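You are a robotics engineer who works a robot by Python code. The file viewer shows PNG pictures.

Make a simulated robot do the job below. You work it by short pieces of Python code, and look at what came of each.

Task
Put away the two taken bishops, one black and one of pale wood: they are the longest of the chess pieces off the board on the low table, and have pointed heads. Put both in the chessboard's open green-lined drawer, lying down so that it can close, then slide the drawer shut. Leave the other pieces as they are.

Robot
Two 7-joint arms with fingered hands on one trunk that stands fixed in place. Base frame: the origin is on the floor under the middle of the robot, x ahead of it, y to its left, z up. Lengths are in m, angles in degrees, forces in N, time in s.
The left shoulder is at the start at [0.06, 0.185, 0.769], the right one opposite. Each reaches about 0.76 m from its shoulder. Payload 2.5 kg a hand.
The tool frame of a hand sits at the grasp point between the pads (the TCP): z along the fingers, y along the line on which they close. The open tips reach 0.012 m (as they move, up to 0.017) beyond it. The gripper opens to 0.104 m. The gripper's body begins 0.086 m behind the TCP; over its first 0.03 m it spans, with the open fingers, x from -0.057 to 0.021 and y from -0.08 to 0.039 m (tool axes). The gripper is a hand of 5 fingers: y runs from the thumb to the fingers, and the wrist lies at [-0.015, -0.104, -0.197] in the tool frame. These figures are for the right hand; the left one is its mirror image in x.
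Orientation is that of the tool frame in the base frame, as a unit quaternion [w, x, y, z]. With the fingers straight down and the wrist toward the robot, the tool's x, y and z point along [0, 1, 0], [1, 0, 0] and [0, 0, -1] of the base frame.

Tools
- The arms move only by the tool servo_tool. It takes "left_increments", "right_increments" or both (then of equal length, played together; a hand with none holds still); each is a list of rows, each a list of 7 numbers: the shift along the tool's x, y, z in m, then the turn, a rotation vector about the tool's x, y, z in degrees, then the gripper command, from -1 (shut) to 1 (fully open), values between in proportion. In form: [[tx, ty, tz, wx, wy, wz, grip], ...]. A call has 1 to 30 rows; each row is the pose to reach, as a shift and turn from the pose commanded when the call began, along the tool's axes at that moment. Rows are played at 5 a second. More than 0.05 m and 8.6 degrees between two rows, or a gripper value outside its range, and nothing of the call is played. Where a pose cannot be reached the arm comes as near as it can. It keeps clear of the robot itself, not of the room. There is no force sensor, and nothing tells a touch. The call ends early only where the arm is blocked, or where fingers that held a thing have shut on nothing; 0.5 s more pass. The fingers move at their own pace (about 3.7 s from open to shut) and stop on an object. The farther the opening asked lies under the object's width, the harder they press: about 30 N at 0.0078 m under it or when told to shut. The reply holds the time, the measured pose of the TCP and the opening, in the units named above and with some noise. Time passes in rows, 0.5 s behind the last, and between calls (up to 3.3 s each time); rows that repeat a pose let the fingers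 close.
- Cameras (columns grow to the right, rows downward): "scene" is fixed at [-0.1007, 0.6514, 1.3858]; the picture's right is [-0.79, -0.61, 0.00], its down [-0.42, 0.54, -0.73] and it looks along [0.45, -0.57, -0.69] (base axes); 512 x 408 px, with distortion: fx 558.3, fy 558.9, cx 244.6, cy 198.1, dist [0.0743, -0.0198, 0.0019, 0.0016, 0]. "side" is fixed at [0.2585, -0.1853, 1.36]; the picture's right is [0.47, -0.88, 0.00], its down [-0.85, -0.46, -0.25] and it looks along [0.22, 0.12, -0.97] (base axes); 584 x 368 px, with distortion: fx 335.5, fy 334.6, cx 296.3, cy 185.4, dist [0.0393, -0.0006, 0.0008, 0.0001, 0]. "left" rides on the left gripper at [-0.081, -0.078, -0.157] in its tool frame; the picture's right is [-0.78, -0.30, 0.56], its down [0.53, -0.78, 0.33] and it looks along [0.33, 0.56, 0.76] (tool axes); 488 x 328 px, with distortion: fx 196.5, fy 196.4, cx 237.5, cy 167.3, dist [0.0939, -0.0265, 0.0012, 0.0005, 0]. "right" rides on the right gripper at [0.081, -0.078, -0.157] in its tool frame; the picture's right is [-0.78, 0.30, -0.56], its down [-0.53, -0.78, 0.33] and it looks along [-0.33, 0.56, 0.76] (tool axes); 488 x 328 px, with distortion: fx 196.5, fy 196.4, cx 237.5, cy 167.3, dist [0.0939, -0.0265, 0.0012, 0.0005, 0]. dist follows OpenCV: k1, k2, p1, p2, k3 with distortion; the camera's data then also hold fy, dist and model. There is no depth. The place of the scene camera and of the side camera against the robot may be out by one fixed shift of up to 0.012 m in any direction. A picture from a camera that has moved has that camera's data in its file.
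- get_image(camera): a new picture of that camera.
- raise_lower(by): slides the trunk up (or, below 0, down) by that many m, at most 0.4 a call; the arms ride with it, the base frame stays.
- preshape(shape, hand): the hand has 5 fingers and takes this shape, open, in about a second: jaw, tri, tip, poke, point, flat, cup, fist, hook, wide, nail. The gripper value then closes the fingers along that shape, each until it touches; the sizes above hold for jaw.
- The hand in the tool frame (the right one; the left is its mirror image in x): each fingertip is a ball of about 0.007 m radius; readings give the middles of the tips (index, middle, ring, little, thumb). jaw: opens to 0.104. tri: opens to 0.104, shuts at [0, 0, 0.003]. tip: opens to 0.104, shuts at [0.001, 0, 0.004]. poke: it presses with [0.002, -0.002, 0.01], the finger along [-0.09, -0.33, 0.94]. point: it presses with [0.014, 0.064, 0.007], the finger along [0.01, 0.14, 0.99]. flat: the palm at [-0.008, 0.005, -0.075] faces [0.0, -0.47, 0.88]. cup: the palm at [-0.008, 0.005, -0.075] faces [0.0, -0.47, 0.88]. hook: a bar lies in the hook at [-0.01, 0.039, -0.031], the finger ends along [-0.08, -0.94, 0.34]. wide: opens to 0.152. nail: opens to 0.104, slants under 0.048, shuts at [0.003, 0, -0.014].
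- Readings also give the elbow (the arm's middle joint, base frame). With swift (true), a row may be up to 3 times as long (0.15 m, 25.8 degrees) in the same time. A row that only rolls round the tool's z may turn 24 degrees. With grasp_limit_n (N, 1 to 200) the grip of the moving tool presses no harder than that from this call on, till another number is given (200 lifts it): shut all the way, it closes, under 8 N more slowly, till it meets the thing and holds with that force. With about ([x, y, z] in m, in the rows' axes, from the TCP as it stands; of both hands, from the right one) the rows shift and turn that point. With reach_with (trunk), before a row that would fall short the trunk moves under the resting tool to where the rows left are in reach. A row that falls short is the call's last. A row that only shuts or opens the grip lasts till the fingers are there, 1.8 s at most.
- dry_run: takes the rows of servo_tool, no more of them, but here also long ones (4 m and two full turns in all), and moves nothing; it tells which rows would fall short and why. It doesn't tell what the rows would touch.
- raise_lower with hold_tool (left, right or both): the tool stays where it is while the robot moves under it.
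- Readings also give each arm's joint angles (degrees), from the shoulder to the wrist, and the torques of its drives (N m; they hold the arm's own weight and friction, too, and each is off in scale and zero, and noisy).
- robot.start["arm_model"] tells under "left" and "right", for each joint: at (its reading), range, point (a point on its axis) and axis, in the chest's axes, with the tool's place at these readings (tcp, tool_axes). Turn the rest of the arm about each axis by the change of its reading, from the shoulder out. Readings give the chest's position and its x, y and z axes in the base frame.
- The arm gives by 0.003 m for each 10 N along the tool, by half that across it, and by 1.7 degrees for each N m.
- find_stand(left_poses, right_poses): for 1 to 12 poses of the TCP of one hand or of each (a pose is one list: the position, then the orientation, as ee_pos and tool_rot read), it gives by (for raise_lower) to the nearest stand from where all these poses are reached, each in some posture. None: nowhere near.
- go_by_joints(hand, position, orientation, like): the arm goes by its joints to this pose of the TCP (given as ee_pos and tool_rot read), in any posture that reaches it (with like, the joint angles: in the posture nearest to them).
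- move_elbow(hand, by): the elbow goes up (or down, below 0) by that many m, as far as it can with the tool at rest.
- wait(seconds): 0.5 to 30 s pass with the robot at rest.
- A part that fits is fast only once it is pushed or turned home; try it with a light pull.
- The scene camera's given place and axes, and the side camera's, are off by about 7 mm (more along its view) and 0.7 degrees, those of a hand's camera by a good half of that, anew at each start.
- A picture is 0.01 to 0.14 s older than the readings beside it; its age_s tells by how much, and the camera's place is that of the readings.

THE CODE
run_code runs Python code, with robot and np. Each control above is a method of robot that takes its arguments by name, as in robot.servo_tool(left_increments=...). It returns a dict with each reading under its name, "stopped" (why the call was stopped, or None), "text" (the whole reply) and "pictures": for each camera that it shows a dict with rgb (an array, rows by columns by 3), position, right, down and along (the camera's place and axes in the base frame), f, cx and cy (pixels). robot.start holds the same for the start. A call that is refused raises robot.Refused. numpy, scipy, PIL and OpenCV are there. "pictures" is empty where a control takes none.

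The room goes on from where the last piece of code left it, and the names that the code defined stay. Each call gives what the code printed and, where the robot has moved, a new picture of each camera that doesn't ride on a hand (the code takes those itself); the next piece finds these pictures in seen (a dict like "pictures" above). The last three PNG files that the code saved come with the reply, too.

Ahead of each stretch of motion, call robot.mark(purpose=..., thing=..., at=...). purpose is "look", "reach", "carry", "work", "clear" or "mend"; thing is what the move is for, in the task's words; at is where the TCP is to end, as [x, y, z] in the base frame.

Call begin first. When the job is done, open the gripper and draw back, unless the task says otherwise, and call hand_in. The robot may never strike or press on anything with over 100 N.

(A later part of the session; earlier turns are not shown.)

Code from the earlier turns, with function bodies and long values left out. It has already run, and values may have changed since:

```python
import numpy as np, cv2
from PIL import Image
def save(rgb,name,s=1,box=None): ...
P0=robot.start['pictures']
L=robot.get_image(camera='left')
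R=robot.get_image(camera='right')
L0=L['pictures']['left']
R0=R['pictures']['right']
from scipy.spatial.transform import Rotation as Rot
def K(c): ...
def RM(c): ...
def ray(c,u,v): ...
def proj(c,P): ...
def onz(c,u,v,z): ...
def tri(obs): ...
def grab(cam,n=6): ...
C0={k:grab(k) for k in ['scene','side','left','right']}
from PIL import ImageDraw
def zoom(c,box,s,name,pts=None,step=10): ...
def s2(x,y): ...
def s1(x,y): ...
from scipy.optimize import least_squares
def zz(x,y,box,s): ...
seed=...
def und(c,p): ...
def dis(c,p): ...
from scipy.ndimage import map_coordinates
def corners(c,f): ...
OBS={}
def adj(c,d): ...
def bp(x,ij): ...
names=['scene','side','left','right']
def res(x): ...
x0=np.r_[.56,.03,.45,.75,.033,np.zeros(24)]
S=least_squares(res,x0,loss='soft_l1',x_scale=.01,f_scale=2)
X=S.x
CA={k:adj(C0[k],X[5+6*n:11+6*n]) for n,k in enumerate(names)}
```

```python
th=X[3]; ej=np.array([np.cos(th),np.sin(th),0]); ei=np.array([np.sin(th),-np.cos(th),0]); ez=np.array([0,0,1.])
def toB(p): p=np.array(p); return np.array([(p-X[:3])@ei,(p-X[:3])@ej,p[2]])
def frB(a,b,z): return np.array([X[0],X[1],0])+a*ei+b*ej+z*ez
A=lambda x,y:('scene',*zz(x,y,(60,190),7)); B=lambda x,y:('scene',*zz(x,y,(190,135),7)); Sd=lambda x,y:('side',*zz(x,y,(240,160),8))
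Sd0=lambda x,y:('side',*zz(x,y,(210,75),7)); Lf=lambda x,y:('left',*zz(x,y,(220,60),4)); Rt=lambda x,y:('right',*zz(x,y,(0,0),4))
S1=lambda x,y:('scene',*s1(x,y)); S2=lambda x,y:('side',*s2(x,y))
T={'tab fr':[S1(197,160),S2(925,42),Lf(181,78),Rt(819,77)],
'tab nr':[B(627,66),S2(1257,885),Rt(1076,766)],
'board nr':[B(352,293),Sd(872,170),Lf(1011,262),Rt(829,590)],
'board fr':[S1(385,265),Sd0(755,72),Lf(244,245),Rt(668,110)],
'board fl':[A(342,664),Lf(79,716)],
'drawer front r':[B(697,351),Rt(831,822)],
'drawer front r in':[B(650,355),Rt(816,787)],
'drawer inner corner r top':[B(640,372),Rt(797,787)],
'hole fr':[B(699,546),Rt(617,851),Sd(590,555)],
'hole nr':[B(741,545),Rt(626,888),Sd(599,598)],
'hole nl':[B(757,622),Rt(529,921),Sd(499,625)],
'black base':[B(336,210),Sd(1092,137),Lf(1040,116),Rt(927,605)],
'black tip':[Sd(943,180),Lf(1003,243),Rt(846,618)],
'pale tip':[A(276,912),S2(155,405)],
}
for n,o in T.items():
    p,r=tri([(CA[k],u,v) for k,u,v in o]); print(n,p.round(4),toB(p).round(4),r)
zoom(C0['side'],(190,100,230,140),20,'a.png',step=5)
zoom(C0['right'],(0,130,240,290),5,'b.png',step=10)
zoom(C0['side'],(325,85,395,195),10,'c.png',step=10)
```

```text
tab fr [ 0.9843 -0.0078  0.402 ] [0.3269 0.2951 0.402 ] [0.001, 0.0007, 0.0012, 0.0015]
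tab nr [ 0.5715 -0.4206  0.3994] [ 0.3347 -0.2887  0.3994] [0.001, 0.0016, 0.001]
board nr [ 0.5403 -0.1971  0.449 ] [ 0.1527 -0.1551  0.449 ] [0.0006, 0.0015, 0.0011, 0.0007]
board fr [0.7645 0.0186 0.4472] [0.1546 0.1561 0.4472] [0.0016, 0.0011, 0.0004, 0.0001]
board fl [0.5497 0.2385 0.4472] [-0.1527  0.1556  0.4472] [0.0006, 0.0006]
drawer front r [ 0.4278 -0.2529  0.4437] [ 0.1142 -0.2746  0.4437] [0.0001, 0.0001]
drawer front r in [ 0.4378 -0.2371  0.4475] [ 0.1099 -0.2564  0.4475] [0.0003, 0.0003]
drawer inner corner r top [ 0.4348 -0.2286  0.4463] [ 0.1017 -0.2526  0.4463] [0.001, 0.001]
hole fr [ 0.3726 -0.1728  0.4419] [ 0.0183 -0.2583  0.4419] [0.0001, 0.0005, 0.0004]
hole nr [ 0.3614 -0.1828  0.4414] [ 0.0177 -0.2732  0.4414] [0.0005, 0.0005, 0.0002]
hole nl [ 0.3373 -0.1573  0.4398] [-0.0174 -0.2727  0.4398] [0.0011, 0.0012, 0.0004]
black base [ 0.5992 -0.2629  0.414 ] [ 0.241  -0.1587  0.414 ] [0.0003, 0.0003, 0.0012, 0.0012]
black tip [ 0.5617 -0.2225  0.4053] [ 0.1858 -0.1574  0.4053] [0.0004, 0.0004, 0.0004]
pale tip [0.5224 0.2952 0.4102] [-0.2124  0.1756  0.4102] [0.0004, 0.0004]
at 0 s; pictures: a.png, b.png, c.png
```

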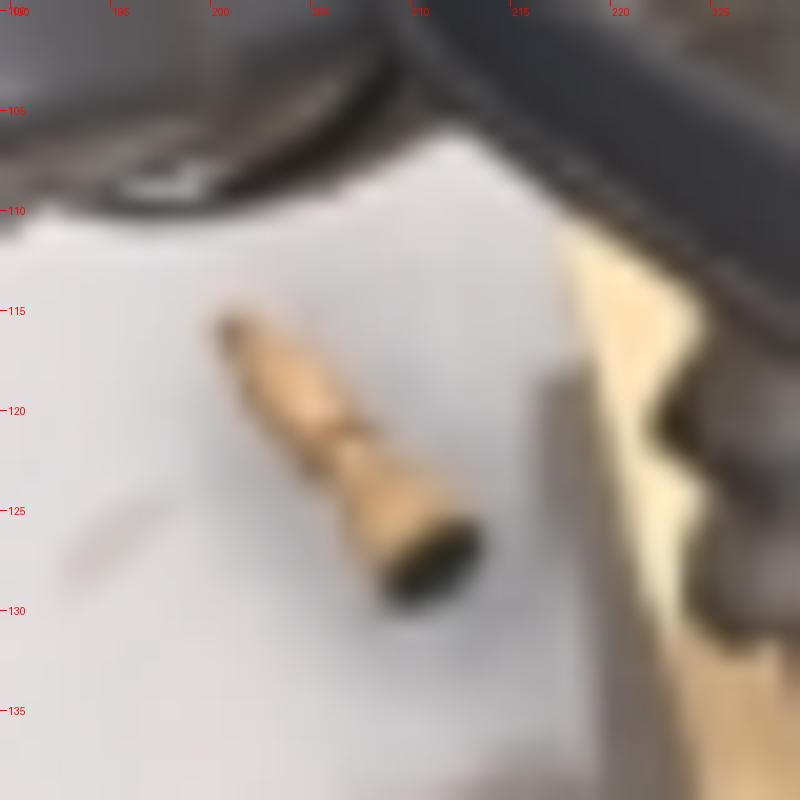

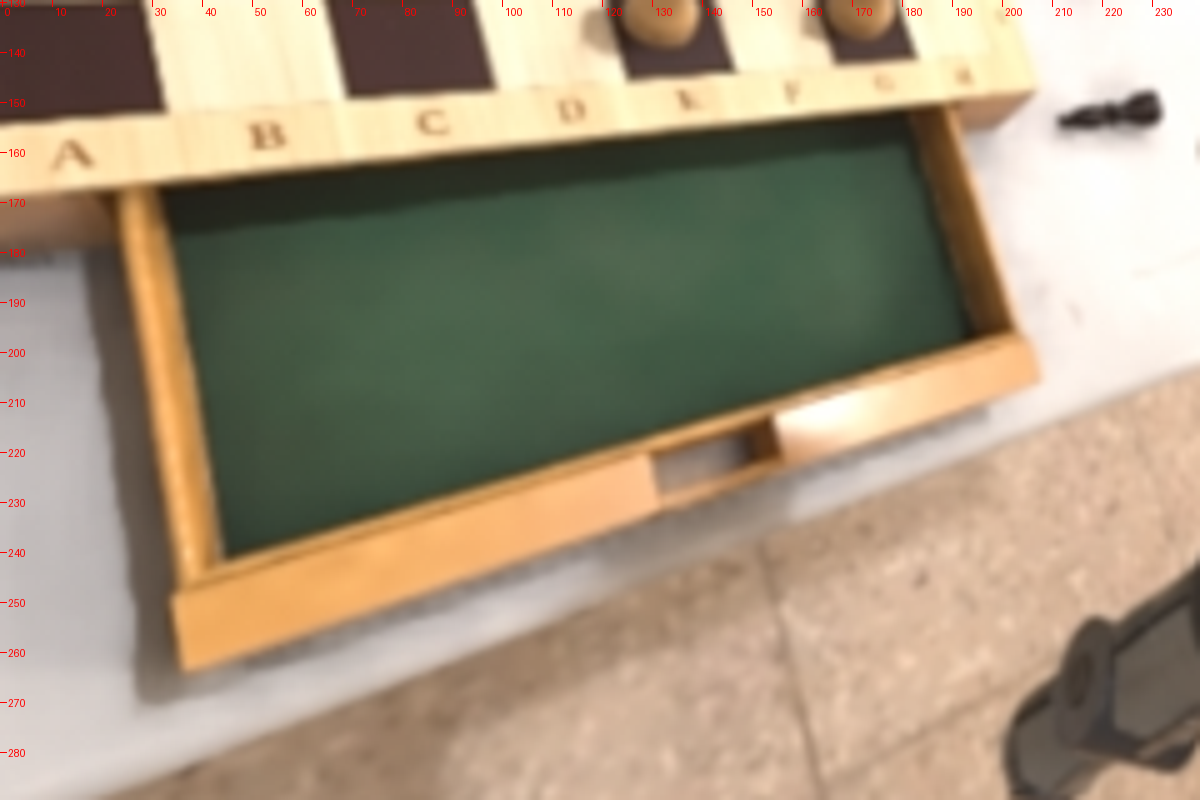

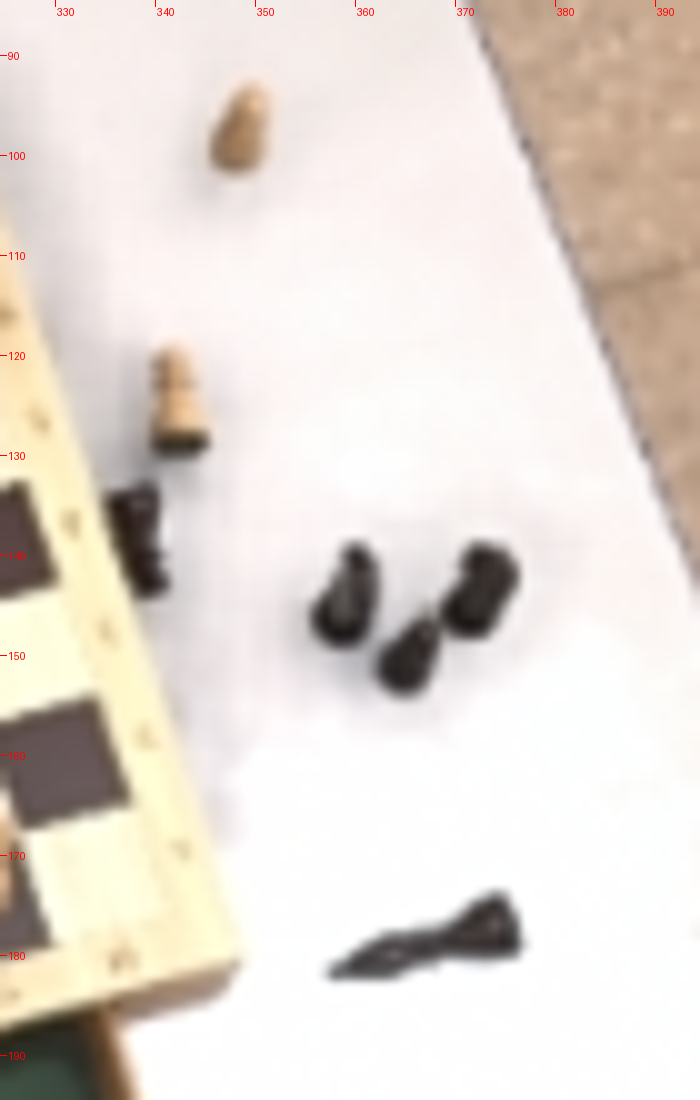

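```python
Z=lambda x,y:('side',*zz(x,y,(190,100),20))
def TT(o): return tri([(CA[k],u,v) for k,u,v in o])
pb,r=TT([A(452,828),Z(432,562)]);print(pb,toB(pb),r)
pt,r=TT([A(276,912),Z(222,316)]);print(pt,toB(pt),r)
pc,r=TT([A(372,868),Z(335,450)]);print(pc,toB(pc),r)
print(np.linalg.norm(pt-pb),np.degrees(np.arctan2(*(pt-pb)[[1,0]])))
# drawer floor: floor/right wall seam in scene and right camera
for z in [.405,.41,.415,.42]:
    print(z,toB(onz(CA['scene'],*B(500,446)[1:],z)),toB(onz(CA['right'],*zz(940,235,(0,130),5),z)))
def Rtool(yaw,pitch=0,roll=0):
    R0=np.array([[0,1,0],[1,0,0],[0,0,-1.]]).T
    return Rot.from_euler('z',yaw,degrees=True)*Rot.from_matrix(R0)*Rot.from_euler('x',-pitch,degrees=True)*Rot.from_euler('y',roll,degrees=True)
def q2R(q): return Rot.from_quat([q[1],q[2],q[3],q[0]])
def R2q(R): q=R.as_quat(); return [q[3],q[0],q[1],q[2]]
CMD={h:[np.array(robot.start[h+'_ee_pos']),q2R(robot.start[h+'_tool_rot']),1.] for h in['left','right']}
def G(gap): return float(np.clip(gap/.052-1,-1,1))
def row(h,p,R,g):
    p0,R0,_=CMD[h]; return [*map(float,R0.inv().apply(np.array(p)-p0)),*map(float,(R0.inv()*R).as_rotvec(degrees=True)),float(g)]
def dry(h,poses):
    return robot.dry_run(**{h+'_increments':[row(h,*p) for p in poses]})['text']
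gp=pb+(pt-pb)*.025/.056
print(Rtool(0,30).as_matrix())
print(dry('left',[([gp[0],gp[1],.5],Rtool(-18),0),([gp[0],gp[1],.413],Rtool(-18),0),([gp[0],gp[1],.52],Rtool(-18),0),(frB(-.045,-.205,.52),Rtool(-40),0),(frB(-.045,-.205,.422),Rtool(-40),0)]))
print(dry('right',[(frB(.211,-.158,.5),Rtool(44),0),(frB(.211,-.158,.413),Rtool(44),0),(frB(.211,-.158,.49),Rtool(44),0),(frB(.045,-.205,.49),Rtool(0),0),(frB(.045,-.205,.422),Rtool(0),0),(frB(.045,-.205,.49),Rtool(0),0),(frB(.0,-.31,.48),Rtool(30,25),0),(frB(.0,-.31,.425),Rtool(40,30),0),(frB(.0,-.18,.425),Rtool(40,30),0)]))
```

```text
[0.50287484 0.2445772  0.41158748] [-0.18978211  0.12630002  0.41158748] [0.0, 0.0]
[0.52283541 0.29516705 0.4099744 ] [-0.21209533  0.17589716  0.4099744 ] [0.0001, 0.0001]
[0.51199495 0.26799782 0.41017648] [-0.20019623  0.14917463  0.41017648] [0.0001, 0.0001]
0.05440918070652176 68.46795142921658
0.405 [ 0.11313983 -0.2043591   0.405     ] [ 0.10980322 -0.2010335   0.405     ]
0.41 [ 0.10793844 -0.20347598  0.41      ] [ 0.10749354 -0.20216774  0.41      ]
0.415 [ 0.10273704 -0.20259287  0.415     ] [ 0.10518387 -0.20330197  0.415     ]
0.42 [ 0.09753565 -0.20170976  0.42      ] [ 0.1028742 -0.2044362  0.42     ]
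[[ 0.         0.8660254  0.5      ]
 [ 1.         0.         0.       ]
 [ 0.         0.5       -0.8660254]]
every row is in reach
left fingertips at the last pose, as now bent (base frame): [[0.406, -0.132, 0.418], [0.418, -0.12, 0.417], [0.429, -0.107, 0.421], [0.437, -0.094, 0.44], [0.32, -0.052, 0.419]]
every row is in reach
right fingertips at the last pose, as now bent (base frame): [[0.452, -0.068, 0.451], [0.464, -0.08, 0.451], [0.473, -0.094, 0.454], [0.474, -0.113, 0.47], [0.378, -0.138, 0.394]]
at 0 s; pictures: scene, side
```

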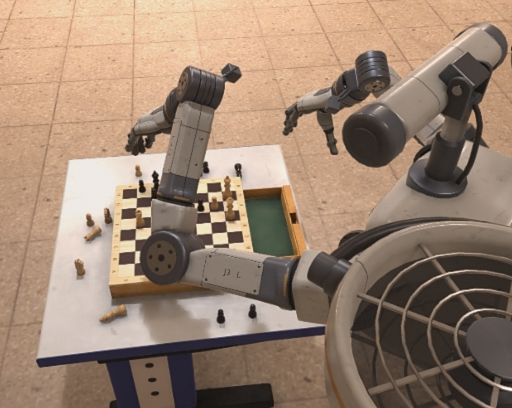

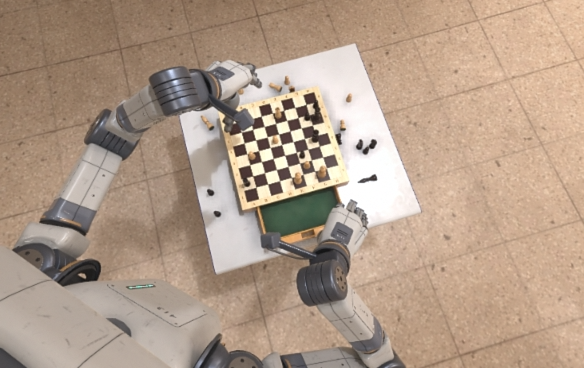

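```python
from scipy.special import comb
LAST={}
def plan(h,ctrl,R1=None,g1=None,step=.035,rstep=6,nmin=3,rwin=(0,1),gwin=(0,1)):
    p0,R0,g0=CMD[h]
    R1=R0 if R1 is None else R1; g1=g0 if g1 is None else g1
    Pc=np.array([p0,*ctrl],float); n=len(Pc)-1; t=np.linspace(0,1,400)[:,None]
    C=sum(comb(n,k)*t**k*(1-t)**(n-k)*Pc[k] for k in range(n+1))
    s=np.r_[0,np.cumsum(np.linalg.norm(np.diff(C,axis=0),axis=1)+1e-12)]
    rv=(R0.inv()*R1).as_rotvec()
    N=int(max(nmin,np.ceil(1.3*s[-1]/step),np.ceil(1.3*np.degrees(np.linalg.norm(rv))/(rwin[1]-rwin[0])/rstep)))
    out=[]
    for k in range(1,N+1):
        u=k/N; u=.4*u+.6*(3*u*u-2*u**3)
        p=np.array([np.interp(u*s[-1],s,C[:,i]) for i in range(3)])
        w=lambda win: np.clip((u-win[0])/(win[1]-win[0]),0,1)
        out.append((p,R0*Rot.from_rotvec(rv*w(rwin)),g0+(g1-g0)*w(gwin)))
    return out
def show(h,r):
    print('stopped',r['stopped'],'t',r['time'])
    for k in ['ee_pos','tool_rot','finger_gap','fingertips','joint angles','joint torques','elbow']: print(k,np.array(r[h+'_'+k]).tolist())
    print('chest',r['chest position'],'cmd',CMD[h][0].round(4))
def play(h,poses,**kw):
    r=robot.servo_tool(**{h+'_increments':[row(h,*p) for p in poses]},**kw)
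    CMD[h]=[np.array(poses[-1][0],float),poses[-1][1],poses[-1][2]]; LAST[h]=r
    show(h,r)
    if r['stopped'] or 'short' in r['text']: print(r['text'])
    return r
tgt=np.array([gp[0],gp[1],.50])
robot.mark(purpose='reach',thing='pale bishop',at=[float(gp[0]),float(gp[1]),.414])
r=robot.preshape(shape='tri',hand='left'); show('left',r)
r=play('left',plan('left',[[gp[0],gp[1]-.02,.64],tgt],Rtool(-19),G(.032),step=.035))
print(r['text'])
C1={k:grab(k) for k in names}; r1=r
zoom(C1['left'],(0,0,488,328),3,'a.png',step=20)
zoom(C1['scene'],(40,170,200,350),6,'b.png')
zoom(C1['side'],(150,70,260,170),9,'c.png')
```

```text
stopped None t 0.9
ee_pos [0.5017, 0.0775, 0.7074]
tool_rot [0.001, 0.707, 0.707, 0.0]
finger_gap 0.102
fingertips [[-0.008, 0.0579, 0.0028], [0.0094, 0.0592, 0.004], [0.0251, -0.008, -0.0502], [0.0359, -0.0079, -0.0553], [0.0003, -0.0585, 0.0031]]
joint angles [76.0, 18.9, -40.9, 99.2, 41.7, -115.2, 47.1]
joint torques [12.38, 0.36, 2.36, 1.04, -0.53, 0.49, -0.11]
elbow [0.3169, 0.264, 0.7217]
chest [0.001, 0.0004, 0.7681] cmd [0.5017 0.0776 0.7074]
stopped None t 3.6
ee_pos [0.5099, 0.2666, 0.501]
tool_rot [-0.002, 0.813, 0.582, -0.002]
finger_gap 0.0333
fingertips [[-0.0078, 0.0228, 0.0034], [0.0102, 0.022, 0.003], [0.025, -0.0069, -0.0557], [0.036, -0.0086, -0.0624], [-0.0013, -0.0169, 0.0006]]
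joint angles [42.6, 58.3, -40.5, 95.5, 63.5, -61.8, 7.2]
joint torques [10.04, 2.97, 4.05, 2.29, -0.29, 0.63, -0.07]
elbow [0.1747, 0.4087, 0.6686]
chest [-0.0001, -0.0006, 0.77] cmd [0.5118 0.2672 0.5   ]
time: 3.6
left_ee_pos: [0.5099, 0.2666, 0.501]
left_tool_rot: [-0.002, 0.813, 0.582, -0.002]
left_finger_gap: 0.0333
left_shape: tri
left_fingertips: [[-0.0078, 0.0228, 0.0034], [0.0102, 0.022, 0.003], [0.025, -0.0069, -0.0557], [0.036, -0.0086, -0.0624], [-0.0013, -0.0169, 0.0006]]
left_joint angles: [42.6, 58.3, -40.5, 95.5, 63.5, -61.8, 7.2]
left_joint torques: [10.04, 2.97, 4.05, 2.29, -0.29, 0.63, -0.07]
left_elbow: [0.1747, 0.4087, 0.6686]
right_ee_pos: [0.3638, -0.2107, 0.6375]
right_tool_rot: [0.0, 0.706, 0.708, 0.0]
right_finger_gap: 0.1038
right_shape: jaw
right_fingertips: [[0.0059, 0.0577, 0.0034], [-0.0105, 0.0592, 0.0041], [-0.0275, 0.0592, 0.0005], [-0.0433, 0.0564, -0.0188], [-0.0002, -0.059, 0.0016]]
right_joint angles: [39.5, 52.0, -10.3, 141.3, 59.5, -114.7, 48.8]
right_joint torques: [5.22, 3.12, 2.59, 0.21, -0.43, 0.47, -0.06]
right_elbow: [0.183, -0.3969, 0.653]
left joints allow a turn about the tool's z of: [80.0, -160.0]
trunk travel left (down, up): [-0.164, 0.776]
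chest position: [-0.0001, -0.0006, 0.77]
chest axes: [[1.0, 0.0, 0.0], [0.0, 1.0, 0.0], [0.0, 0.0, 1.0]]
at 4 s; pictures: scene, side, a.png, b.png, c.png
```

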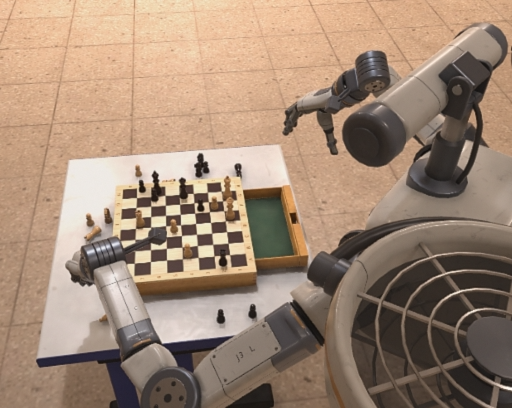

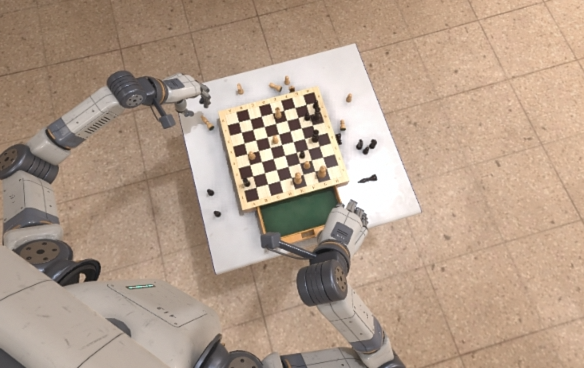

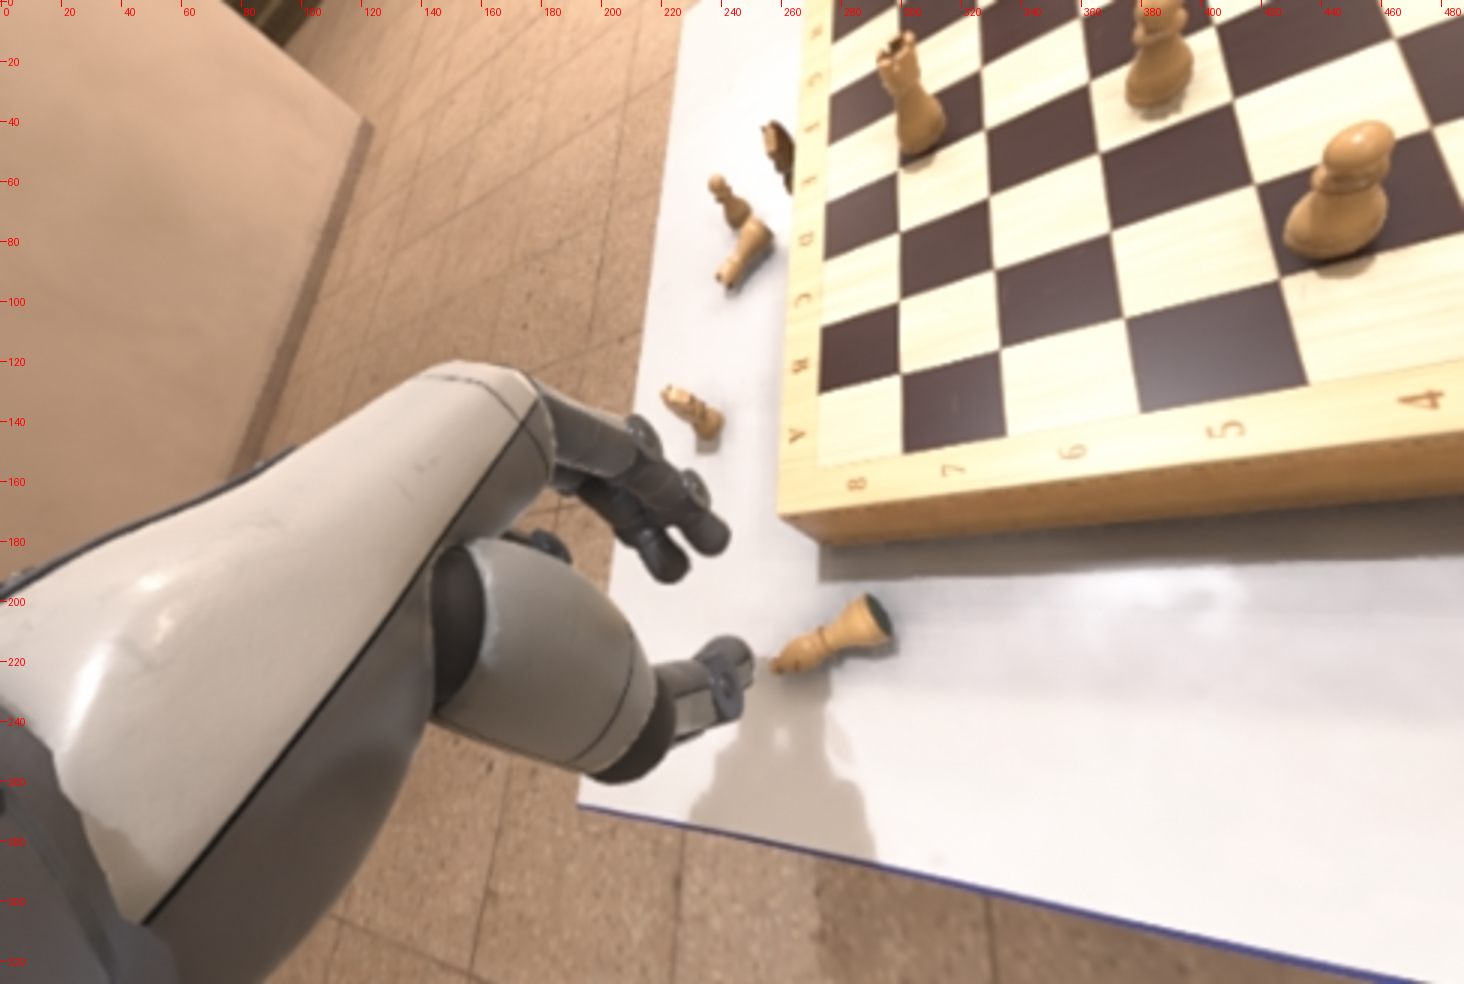

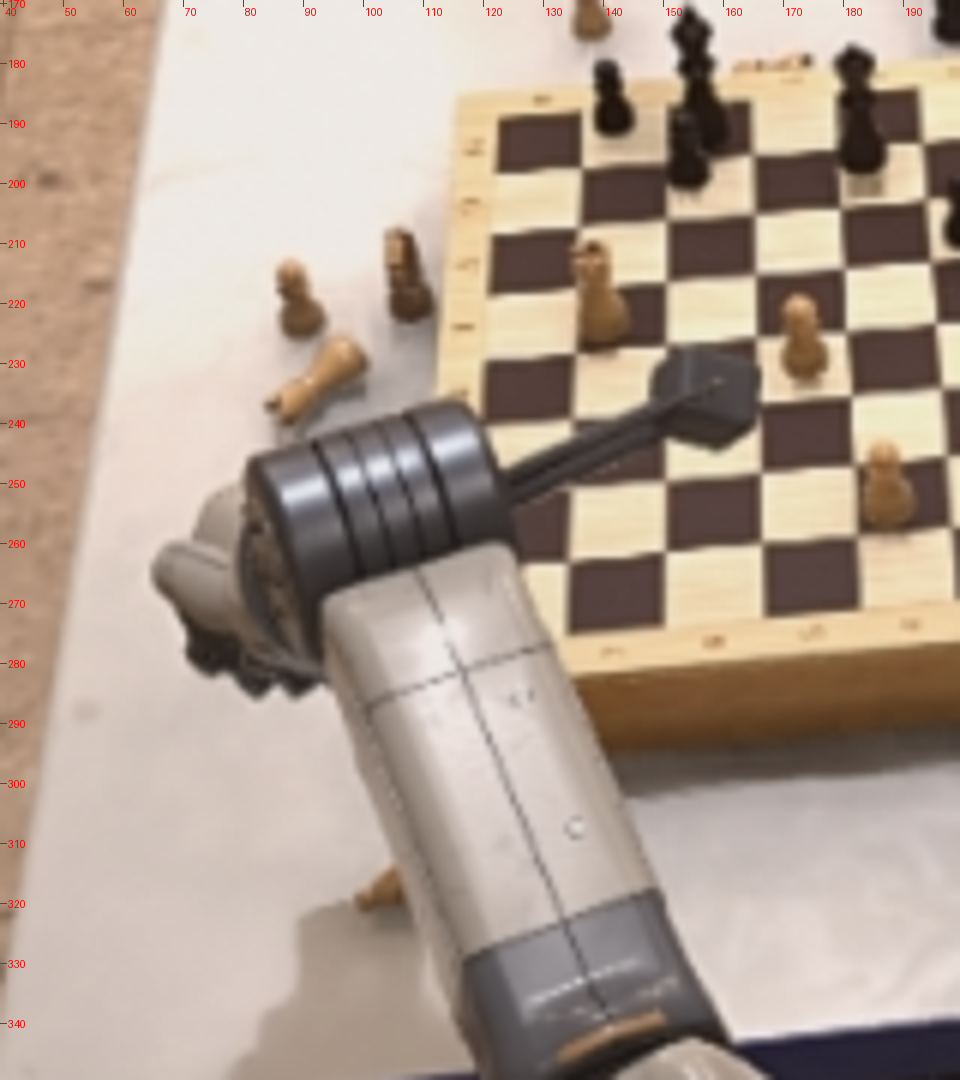

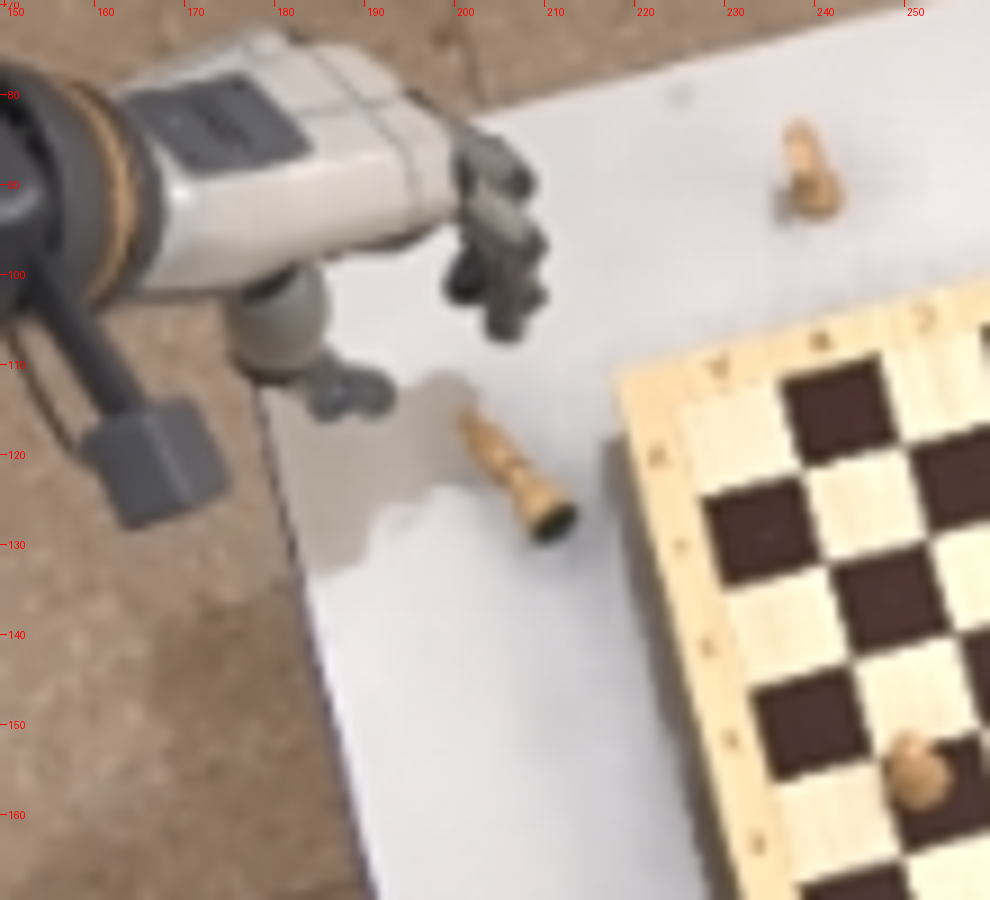

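```python
def adjc(c,d,e=None):
    c=dict(c); M=RM(c).T; dd=np.r_[M@d[:3],M@d[3:6]]
    if e is not None: dd=dd+e
    return adj(c,dd)
def corners(c,f,tol=2.5):
    g=c['rgb'].mean(2).astype(np.float32); H_,W_=g.shape
    out=[]
    for i in range(1,8):
        for j in range(1,8):
            p=f([(i,j)])[0]
            if not(6<p[0]<W_-6 and 6<p[1]<H_-6): continue
            w=4 if tol>3 else 3
            q=cv2.cornerSubPix(g,np.array([[p]],np.float32),(w,w),(-1,-1),(3,50,.001))[0,0]
            if np.linalg.norm(q-p)>tol or np.linalg.norm(q-p)<1e-4: continue
            D=[];Lg=[]
            for a,b in [(1,1),(-1,-1),(1,-1),(-1,1)]:
                ss=f([(i+a*u,j+b*v) for u in(.2,.33) for v in (.2,.33)])+(q-p)
                val=map_coordinates(g,[ss[:,1],ss[:,0]],order=1,mode='nearest')
                (D if ((i+(a-1)//2+j+(b-1)//2)%2==0) else Lg).extend(val)
            if min(Lg)-max(D)>70 and np.ptp(D)<30 and np.ptp(Lg)<30: out.append(((i,j),q.astype(float)))
    return out
def safeproj(c,P):
    P=np.atleast_2d(P); Q=(P-c['position'])@RM(c).T; p=proj(c,P)
    bad=(Q[:,2]<.02)|(np.hypot(Q[:,0],Q[:,1])/np.abs(Q[:,2])>1.6); p[bad]=-100; return p
DC={k:np.r_[RM(C0[k])@X[5+6*n:8+6*n],RM(C0[k])@X[8+6*n:11+6*n]] for n,k in enumerate(names)}
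VIEWS=[(k,C0[k],OBS[k]) for k in ['left','right']]
def addview(k,c):
    ca=adjc(c,DC[k]); f=lambda P: safeproj(ca,bp(X,P))
    o=corners(c,f,4)
    if len(o)>=5:
        H,_=cv2.findHomography(np.array([a for a,b in o],float),und(c,[b for a,b in o]),cv2.LMEDS)
        def f2(P):
            p=dis(c,cv2.perspectiveTransform(np.array([P],float),H)[0]); p[f(P)[:,0]==-100]=-100; return p
        o=corners(c,f2,1.)
    print(k,len(o),np.mean([f([a])[0]-b for a,b in o],0)); VIEWS.append((k,c,o))
for k in ['scene','side','left']: addview(k,C1[k])
TIES=[]  # (cam, c, P, uv, sigma)
def bundle():
    global X,DC,CV,th,ei,ej
    nv=len(VIEWS)
    def res(x):
        r=[]; D={k:x[5+6*n:11+6*n] for n,k in enumerate(names)}
        for n,k in enumerate(names):
            sp,sr=((np.array([.007,.007,.01]),.45) if n<2 else (np.array([.0025,.0025,.005]),.25))
            r+= [D[k][:3]/sp,D[k][3:]/np.radians(sr)]
        for m,(k,c,o) in enumerate(VIEWS):
            e=x[29+6*m:35+6*m]; ca=adjc(c,D[k],e)
            r.append(((proj(ca,bp(x,[a for a,b in o]))-np.array([b for a,b in o]))/.2).ravel())
            s=1 if k in('left','right') else .05
            r+=[e[:3]/(.0006*s),e[3:]/np.radians(.1*s)]
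        for k,c,P,uv,sg in TIES: r.append((proj(adjc(c,D[k]),P)[0]-uv)/sg)
        return np.concatenate(r)
    x0=np.r_[X[:5],*[DC[k] for k in names],np.zeros(6*nv)]
    S=least_squares(res,x0,loss='soft_l1',x_scale=.01,f_scale=2); X=S.x
    DC={k:X[5+6*n:11+6*n] for n,k in enumerate(names)}
    CV=[adjc(c,DC[k],X[29+6*m:35+6*m]) for m,(k,c,o) in enumerate(VIEWS)]
    th=X[3]; ej=np.array([np.cos(th),np.sin(th),0]); ei=np.array([np.sin(th),-np.cos(th),0])
    print(X[:5].round(4),np.degrees(X[3]),S.cost,np.sqrt(np.diag(np.linalg.inv(S.jac.T@S.jac)))[:5].round(4))
    for k in names: print(k,DC[k][:3].round(4),np.degrees(DC[k][3:]).round(2))
    for k in names: CA[k]=adjc(C0[k],DC[k])
bundle()
def tcp_from(h,c):
    c0=robot.start['pictures'][h]; R0=q2R(robot.start[h+'_tool_rot']).as_matrix()
    Mt=R0.T@RM(c0).T; pt_=R0.T@(c0['position']-np.array(robot.start[h+'_ee_pos']))
    Rn=RM(c).T@Mt.T; return c['position']-Rn@pt_,Rot.from_matrix(Rn)
p,Rr=tcp_from('left',C1['left']);print(p,R2q(Rr))
tips=p+Rr.apply(np.array(r1['left_fingertips']))
zoom(C1['left'],(170,120,310,250),8,'a.png',proj(adjc(C1['left'],DC['left']),np.vstack([tips,pb,pt])))
zoom(C1['side'],(170,70,240,140),14,'b.png',proj(CA['side'],tips))
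tips0=np.array(robot.start['left_ee_pos'])+q2R(robot.start['left_tool_rot']).apply(np.array(robot.start['left_fingertips']))
zoom(C0['left'],(160,120,300,300),6,'c.png',proj(CA['left'],tips0))
```

```text
scene 22 [-0.00311386  0.00546408]
side 28 [ 0.01031627 -0.00365035]
left 12 [-0.47481978  1.13756989]
[0.5452 0.0213 0.4498 0.7724 0.0342] 44.257490767103974 37.580614125717645 [0.0022 0.0018 0.003  0.0026 0.0001]
scene [0.011  0.0044 0.0057] [-0.13  0.6   0.02]
side [-0.0014  0.005   0.0033] [-0.01 -0.14 -0.07]
left [0.0001 0.002  0.0076] [-0.02  0.13  0.2 ]
right [ 0.003 -0.003 -0.003] [ 0.13 -0.11  0.03]
[0.50982391 0.26799863 0.50164807] [np.float64(0.0002788004619773089), np.float64(0.8132501119233237), np.float64(0.5819105332188826), np.float64(-0.0020758265629688025)]
at 4 s; pictures: a.png, b.png, c.png
```

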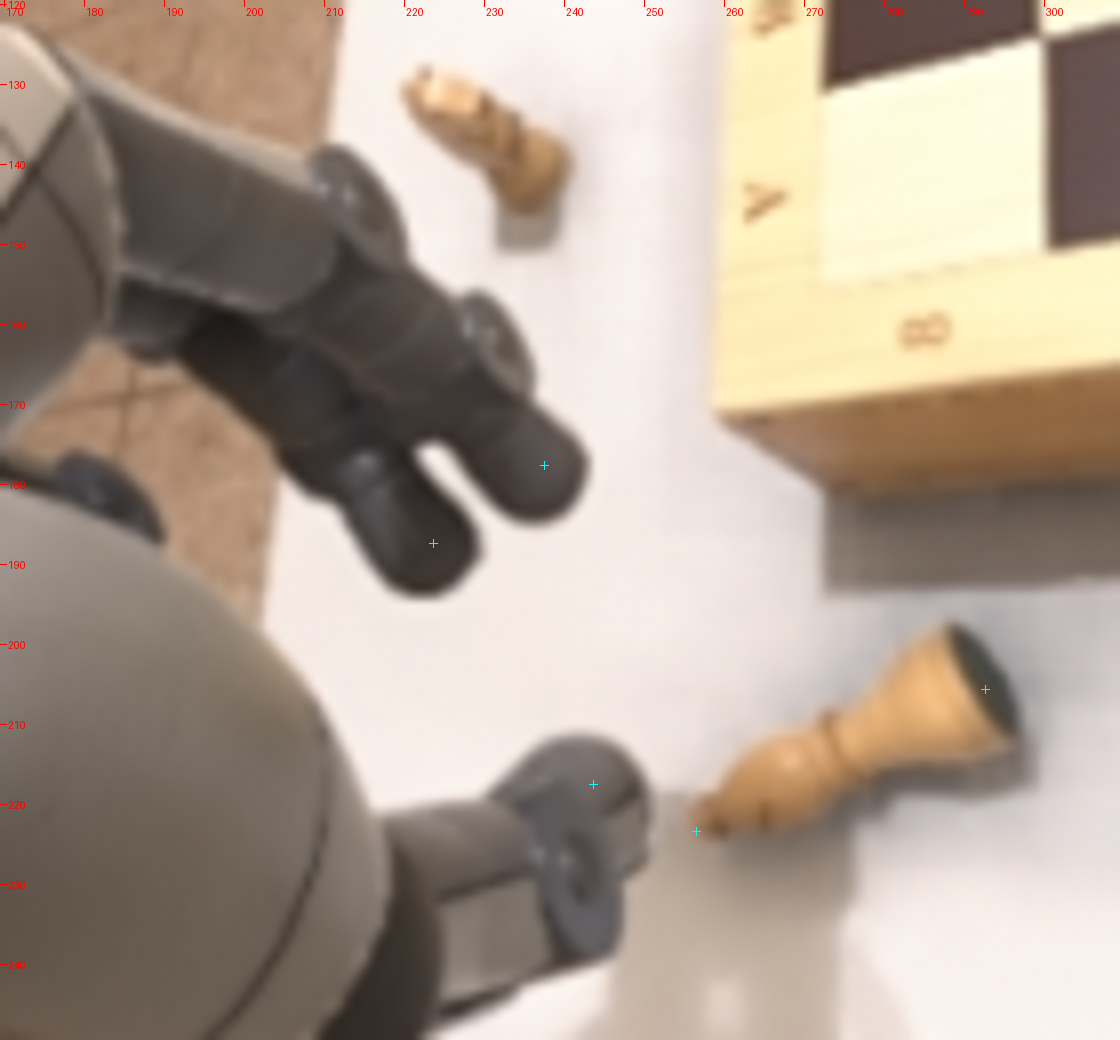

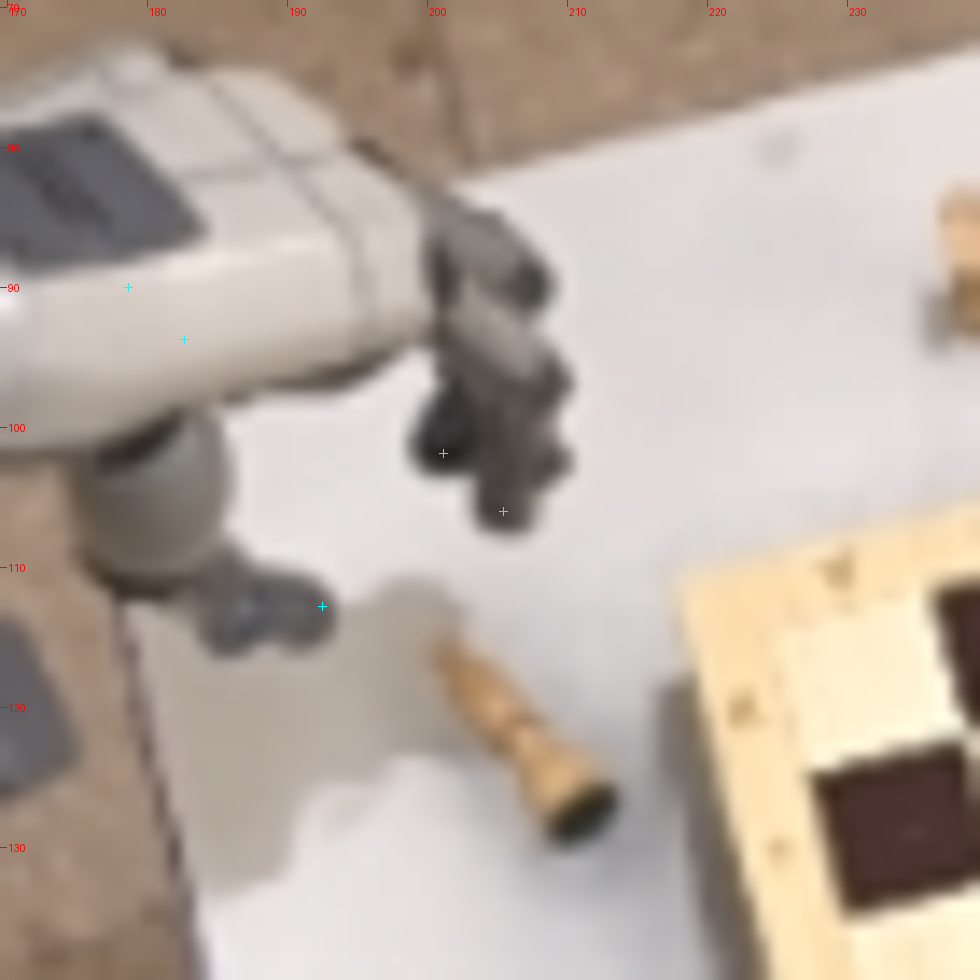

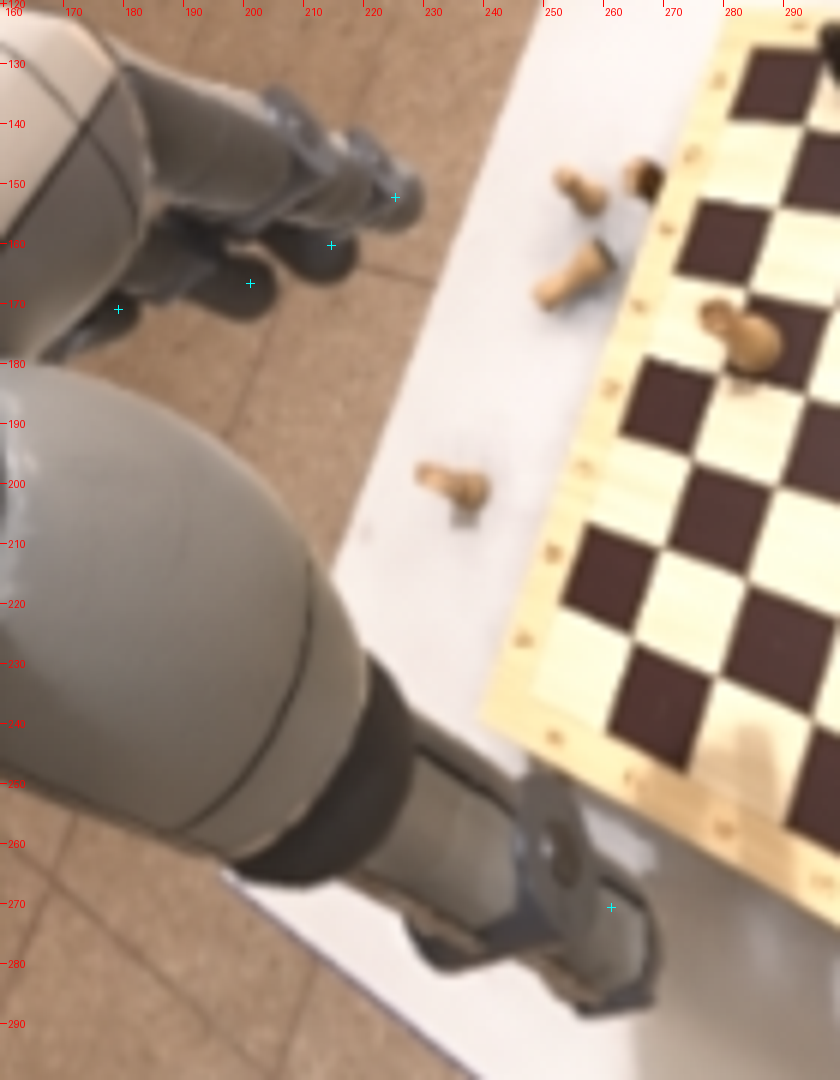

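```python
La=lambda x,y: zz(x,y,(170,120),8); Sb=lambda x,y: zz(x,y,(170,70),14); Lc=lambda x,y: zz(x,y,(160,120),6)
TIES+= [('left',C1['left'],tips[0],La(534,467),.7),('left',C1['left'],tips[1],La(424,543),.7),('side',C1['side'],tips[0],Sb(505,503),.5),('side',C1['side'],tips[1],Sb(443,443),.5),
('left',C0['left'],tips0[0],Lc(388,196),.8),('left',C0['left'],tips0[1],Lc(323,248),.8),('left',C0['left'],tips0[2],Lc(242,286),.8)]
bundle()
cl=CV[4]
def T3(*o):
    p_,r=tri([(cl if k=='L' else CA[k],u,v) for k,u,v in o]); return p_,r
for n,o in {'PIP':[('L',*La(372,195)),('side',*Sb(555,380))],'DIP':[('L',*La(502,335)),('side',*Sb(555,462))],'thumbIP':[('L',*La(578,885)),('side',*Sb(228,640))],'thumbtip':[('L',*La(582,797)),('side',*Sb(300,612))]}.items():
    q,r=T3(*o); print(n,Rr.inv().apply(q-p).round(4),r)
pb,r=T3(A(452,828),Z(432,562),('L',*La(983,682)));print('base',pb,r)
pt,r=T3(A(276,912),Z(222,316),('L',*La(692,822)));print('tip',pt,r)
pc,r=T3(A(372,868),Z(335,450),('L',*La(836,750)));print('collar',pc,r)
bc,r=T3(A(342,664),('side',*Sb(676,580)),('L',*La(712,416)));print('corner',bc,toB(bc),r)
bb,r=T3(A(364,762),('L',*La(823,496)));print('corner bottom',bb,toB(bb),r)
for n in['tab fr','tab nr','black base','black tip','hole nr','hole nl','board nr']: q,r=TT(T[n]); print(n,q.round(4),toB(q).round(4),r)
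print('tab fl',T3(S1(68,957),('L',*zz(578,803,(0,0),3))))
print('base dia',np.linalg.norm(onz(cl,*La(948,622),.412)-onz(cl,*La(1020,742),.412)))
```

```text
[0.5442 0.0204 0.4495 0.7727 0.0342] 44.27223222374545 38.598191165555136 [0.0013 0.0009 0.0017 0.0025 0.0001]
scene [0.0124 0.0045 0.0064] [-0.13  0.59  0.01]
side [-0.0013  0.0061  0.0034] [-0.02 -0.12 -0.1 ]
left [0.0015 0.0018 0.0071] [-0.04  0.14  0.21]
right [ 0.0032 -0.0018 -0.0029] [ 0.13 -0.11  0.02]
PIP [-0.0164  0.0418 -0.0318] [0.0012, 0.0012]
DIP [-0.0144  0.0347 -0.0066] [0.0006, 0.0006]
thumbIP [-0.017  -0.0383 -0.0342] [0.0003, 0.0003]
thumbtip [-0.0072 -0.0226 -0.0102] [0.0002, 0.0002]
base [0.50256271 0.24306108 0.41202122] [0.0002, 0.0002, 0.0004]
tip [0.52266451 0.29347649 0.41033767] [0.0002, 0.0004, 0.0005]
collar [0.51197489 0.26666648 0.41084957] [0.0003, 0.0005, 0.0008]
corner [0.54748852 0.23778066 0.44840415] [-0.15336885  0.15414723  0.44840415] [0.0005, 0.0002, 0.0005]
corner bottom [0.54776388 0.23911781 0.40339394] [-0.15413407  0.15527782  0.40339394] [0.0008, 0.0008]
tab fr [ 0.9821 -0.0079  0.4028] [0.3259 0.2939 0.4028] [0.0002, 0.0013, 0.0007, 0.0012]
tab nr [ 0.5708 -0.4182  0.4009] [ 0.3326 -0.287   0.4009] [0.0011, 0.0013, 0.0009]
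black base [ 0.5984 -0.2615  0.4154] [ 0.2397 -0.1579  0.4154] [0.0003, 0.0002, 0.0007, 0.0009]
black tip [ 0.5611 -0.2214  0.4067] [ 0.1849 -0.1566  0.4067] [0.0003, 0.0009, 0.0007]
hole nr [ 0.3618 -0.182   0.442 ] [ 0.0176 -0.2718  0.442 ] [0.0003, 0.0005, 0.0002]
hole nl [ 0.3379 -0.1567  0.4402] [-0.0173 -0.2713  0.4402] [0.0008, 0.0012, 0.0004]
board nr [ 0.5398 -0.1962  0.45  ] [ 0.152  -0.1543  0.45  ] [0.0005, 0.0015, 0.0016, 0.0008]
tab fl (array([0.55810552, 0.42114143, 0.39919123]), [0.0001, 0.0001])
base dia 0.021162679171367958
at 4 s; pictures: none, as the robot has not moved
```

```python
Rg=Rtool(-12,3,-5)
print(Rg.as_matrix())
for n,q in {'PIP':[-.0164,.042,-.032],'PIPout':[-.0164,.05,-.032],'DIP':[-.0155,.04,-.01]}.items(): print(n,toB(np.r_[pc[:2],.4135]+Rg.apply(q)))
assert Rg.apply([0,0,-1])[1]>0
gpt=np.r_[pc[:2]+[.0005,.0005],.4135]
r=play('left',plan('left',[gpt+[0,0,.02]],Rg,G(.031),step=.02))
C2={k:grab(k) for k in ['left','side','scene']}; r2=r
addview('left',C2['left']); bundle(); cl2=CV[-1]
p,Rr=tcp_from('left',C2['left']);print(p)
tips=p+Rr.apply(np.array(r['left_fingertips']))
zoom(C2['left'],(170,110,330,260),7,'a.png',proj(cl2,np.vstack([tips,pb,pt,pc])))
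zoom(C2['side'],(170,70,250,150),12,'b.png',proj(CA['side'],tips))
```

```text
[[ 0.21158223  0.97680708  0.03287679]
 [ 0.97347709 -0.20762676 -0.09609103]
 [-0.0870363   0.05233596 -0.99482945]]
PIP [-0.15788698  0.159935    0.44896005]
PIPout [-0.15124262  0.16437089  0.44937874]
DIP [-0.15802388  0.15861616  0.4268908 ]
stopped None t 5.0
ee_pos [0.5117, 0.268, 0.4335]
tool_rot [0.045, 0.777, 0.628, -0.018]
finger_gap 0.0309
fingertips [[-0.0083, 0.0234, 0.0047], [0.0094, 0.0234, 0.0037], [0.0258, -0.0068, -0.0543], [0.036, -0.0086, -0.0624], [0.0001, -0.0236, 0.003]]
joint angles [32.5, 56.1, -40.3, 90.8, 58.6, -48.0, 12.6]
joint torques [8.79, 3.57, 3.57, 2.84, -0.28, 0.78, -0.07]
elbow [0.1609, 0.4011, 0.6427]
chest [-0.0001, -0.0006, 0.77] cmd [0.5125 0.2672 0.4335]
left 9 [-0.24721342  2.17182473]
[0.5439 0.0204 0.4509 0.7728 0.0341] 44.275821118960394 41.82258894228666 [0.0012 0.0008 0.0015 0.0025 0.0001]
scene [0.0123 0.0039 0.0089] [-0.13  0.59  0.  ]
side [-0.0016  0.0057  0.0047] [-0.02 -0.13 -0.11]
left [0.0013 0.002  0.007 ] [0.   0.18 0.18]
right [ 0.0032 -0.0024 -0.0031] [ 0.13 -0.11  0.02]
[0.51207305 0.26756372 0.43593218]
at 5 s; pictures: scene, side, a.png, b.png
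```

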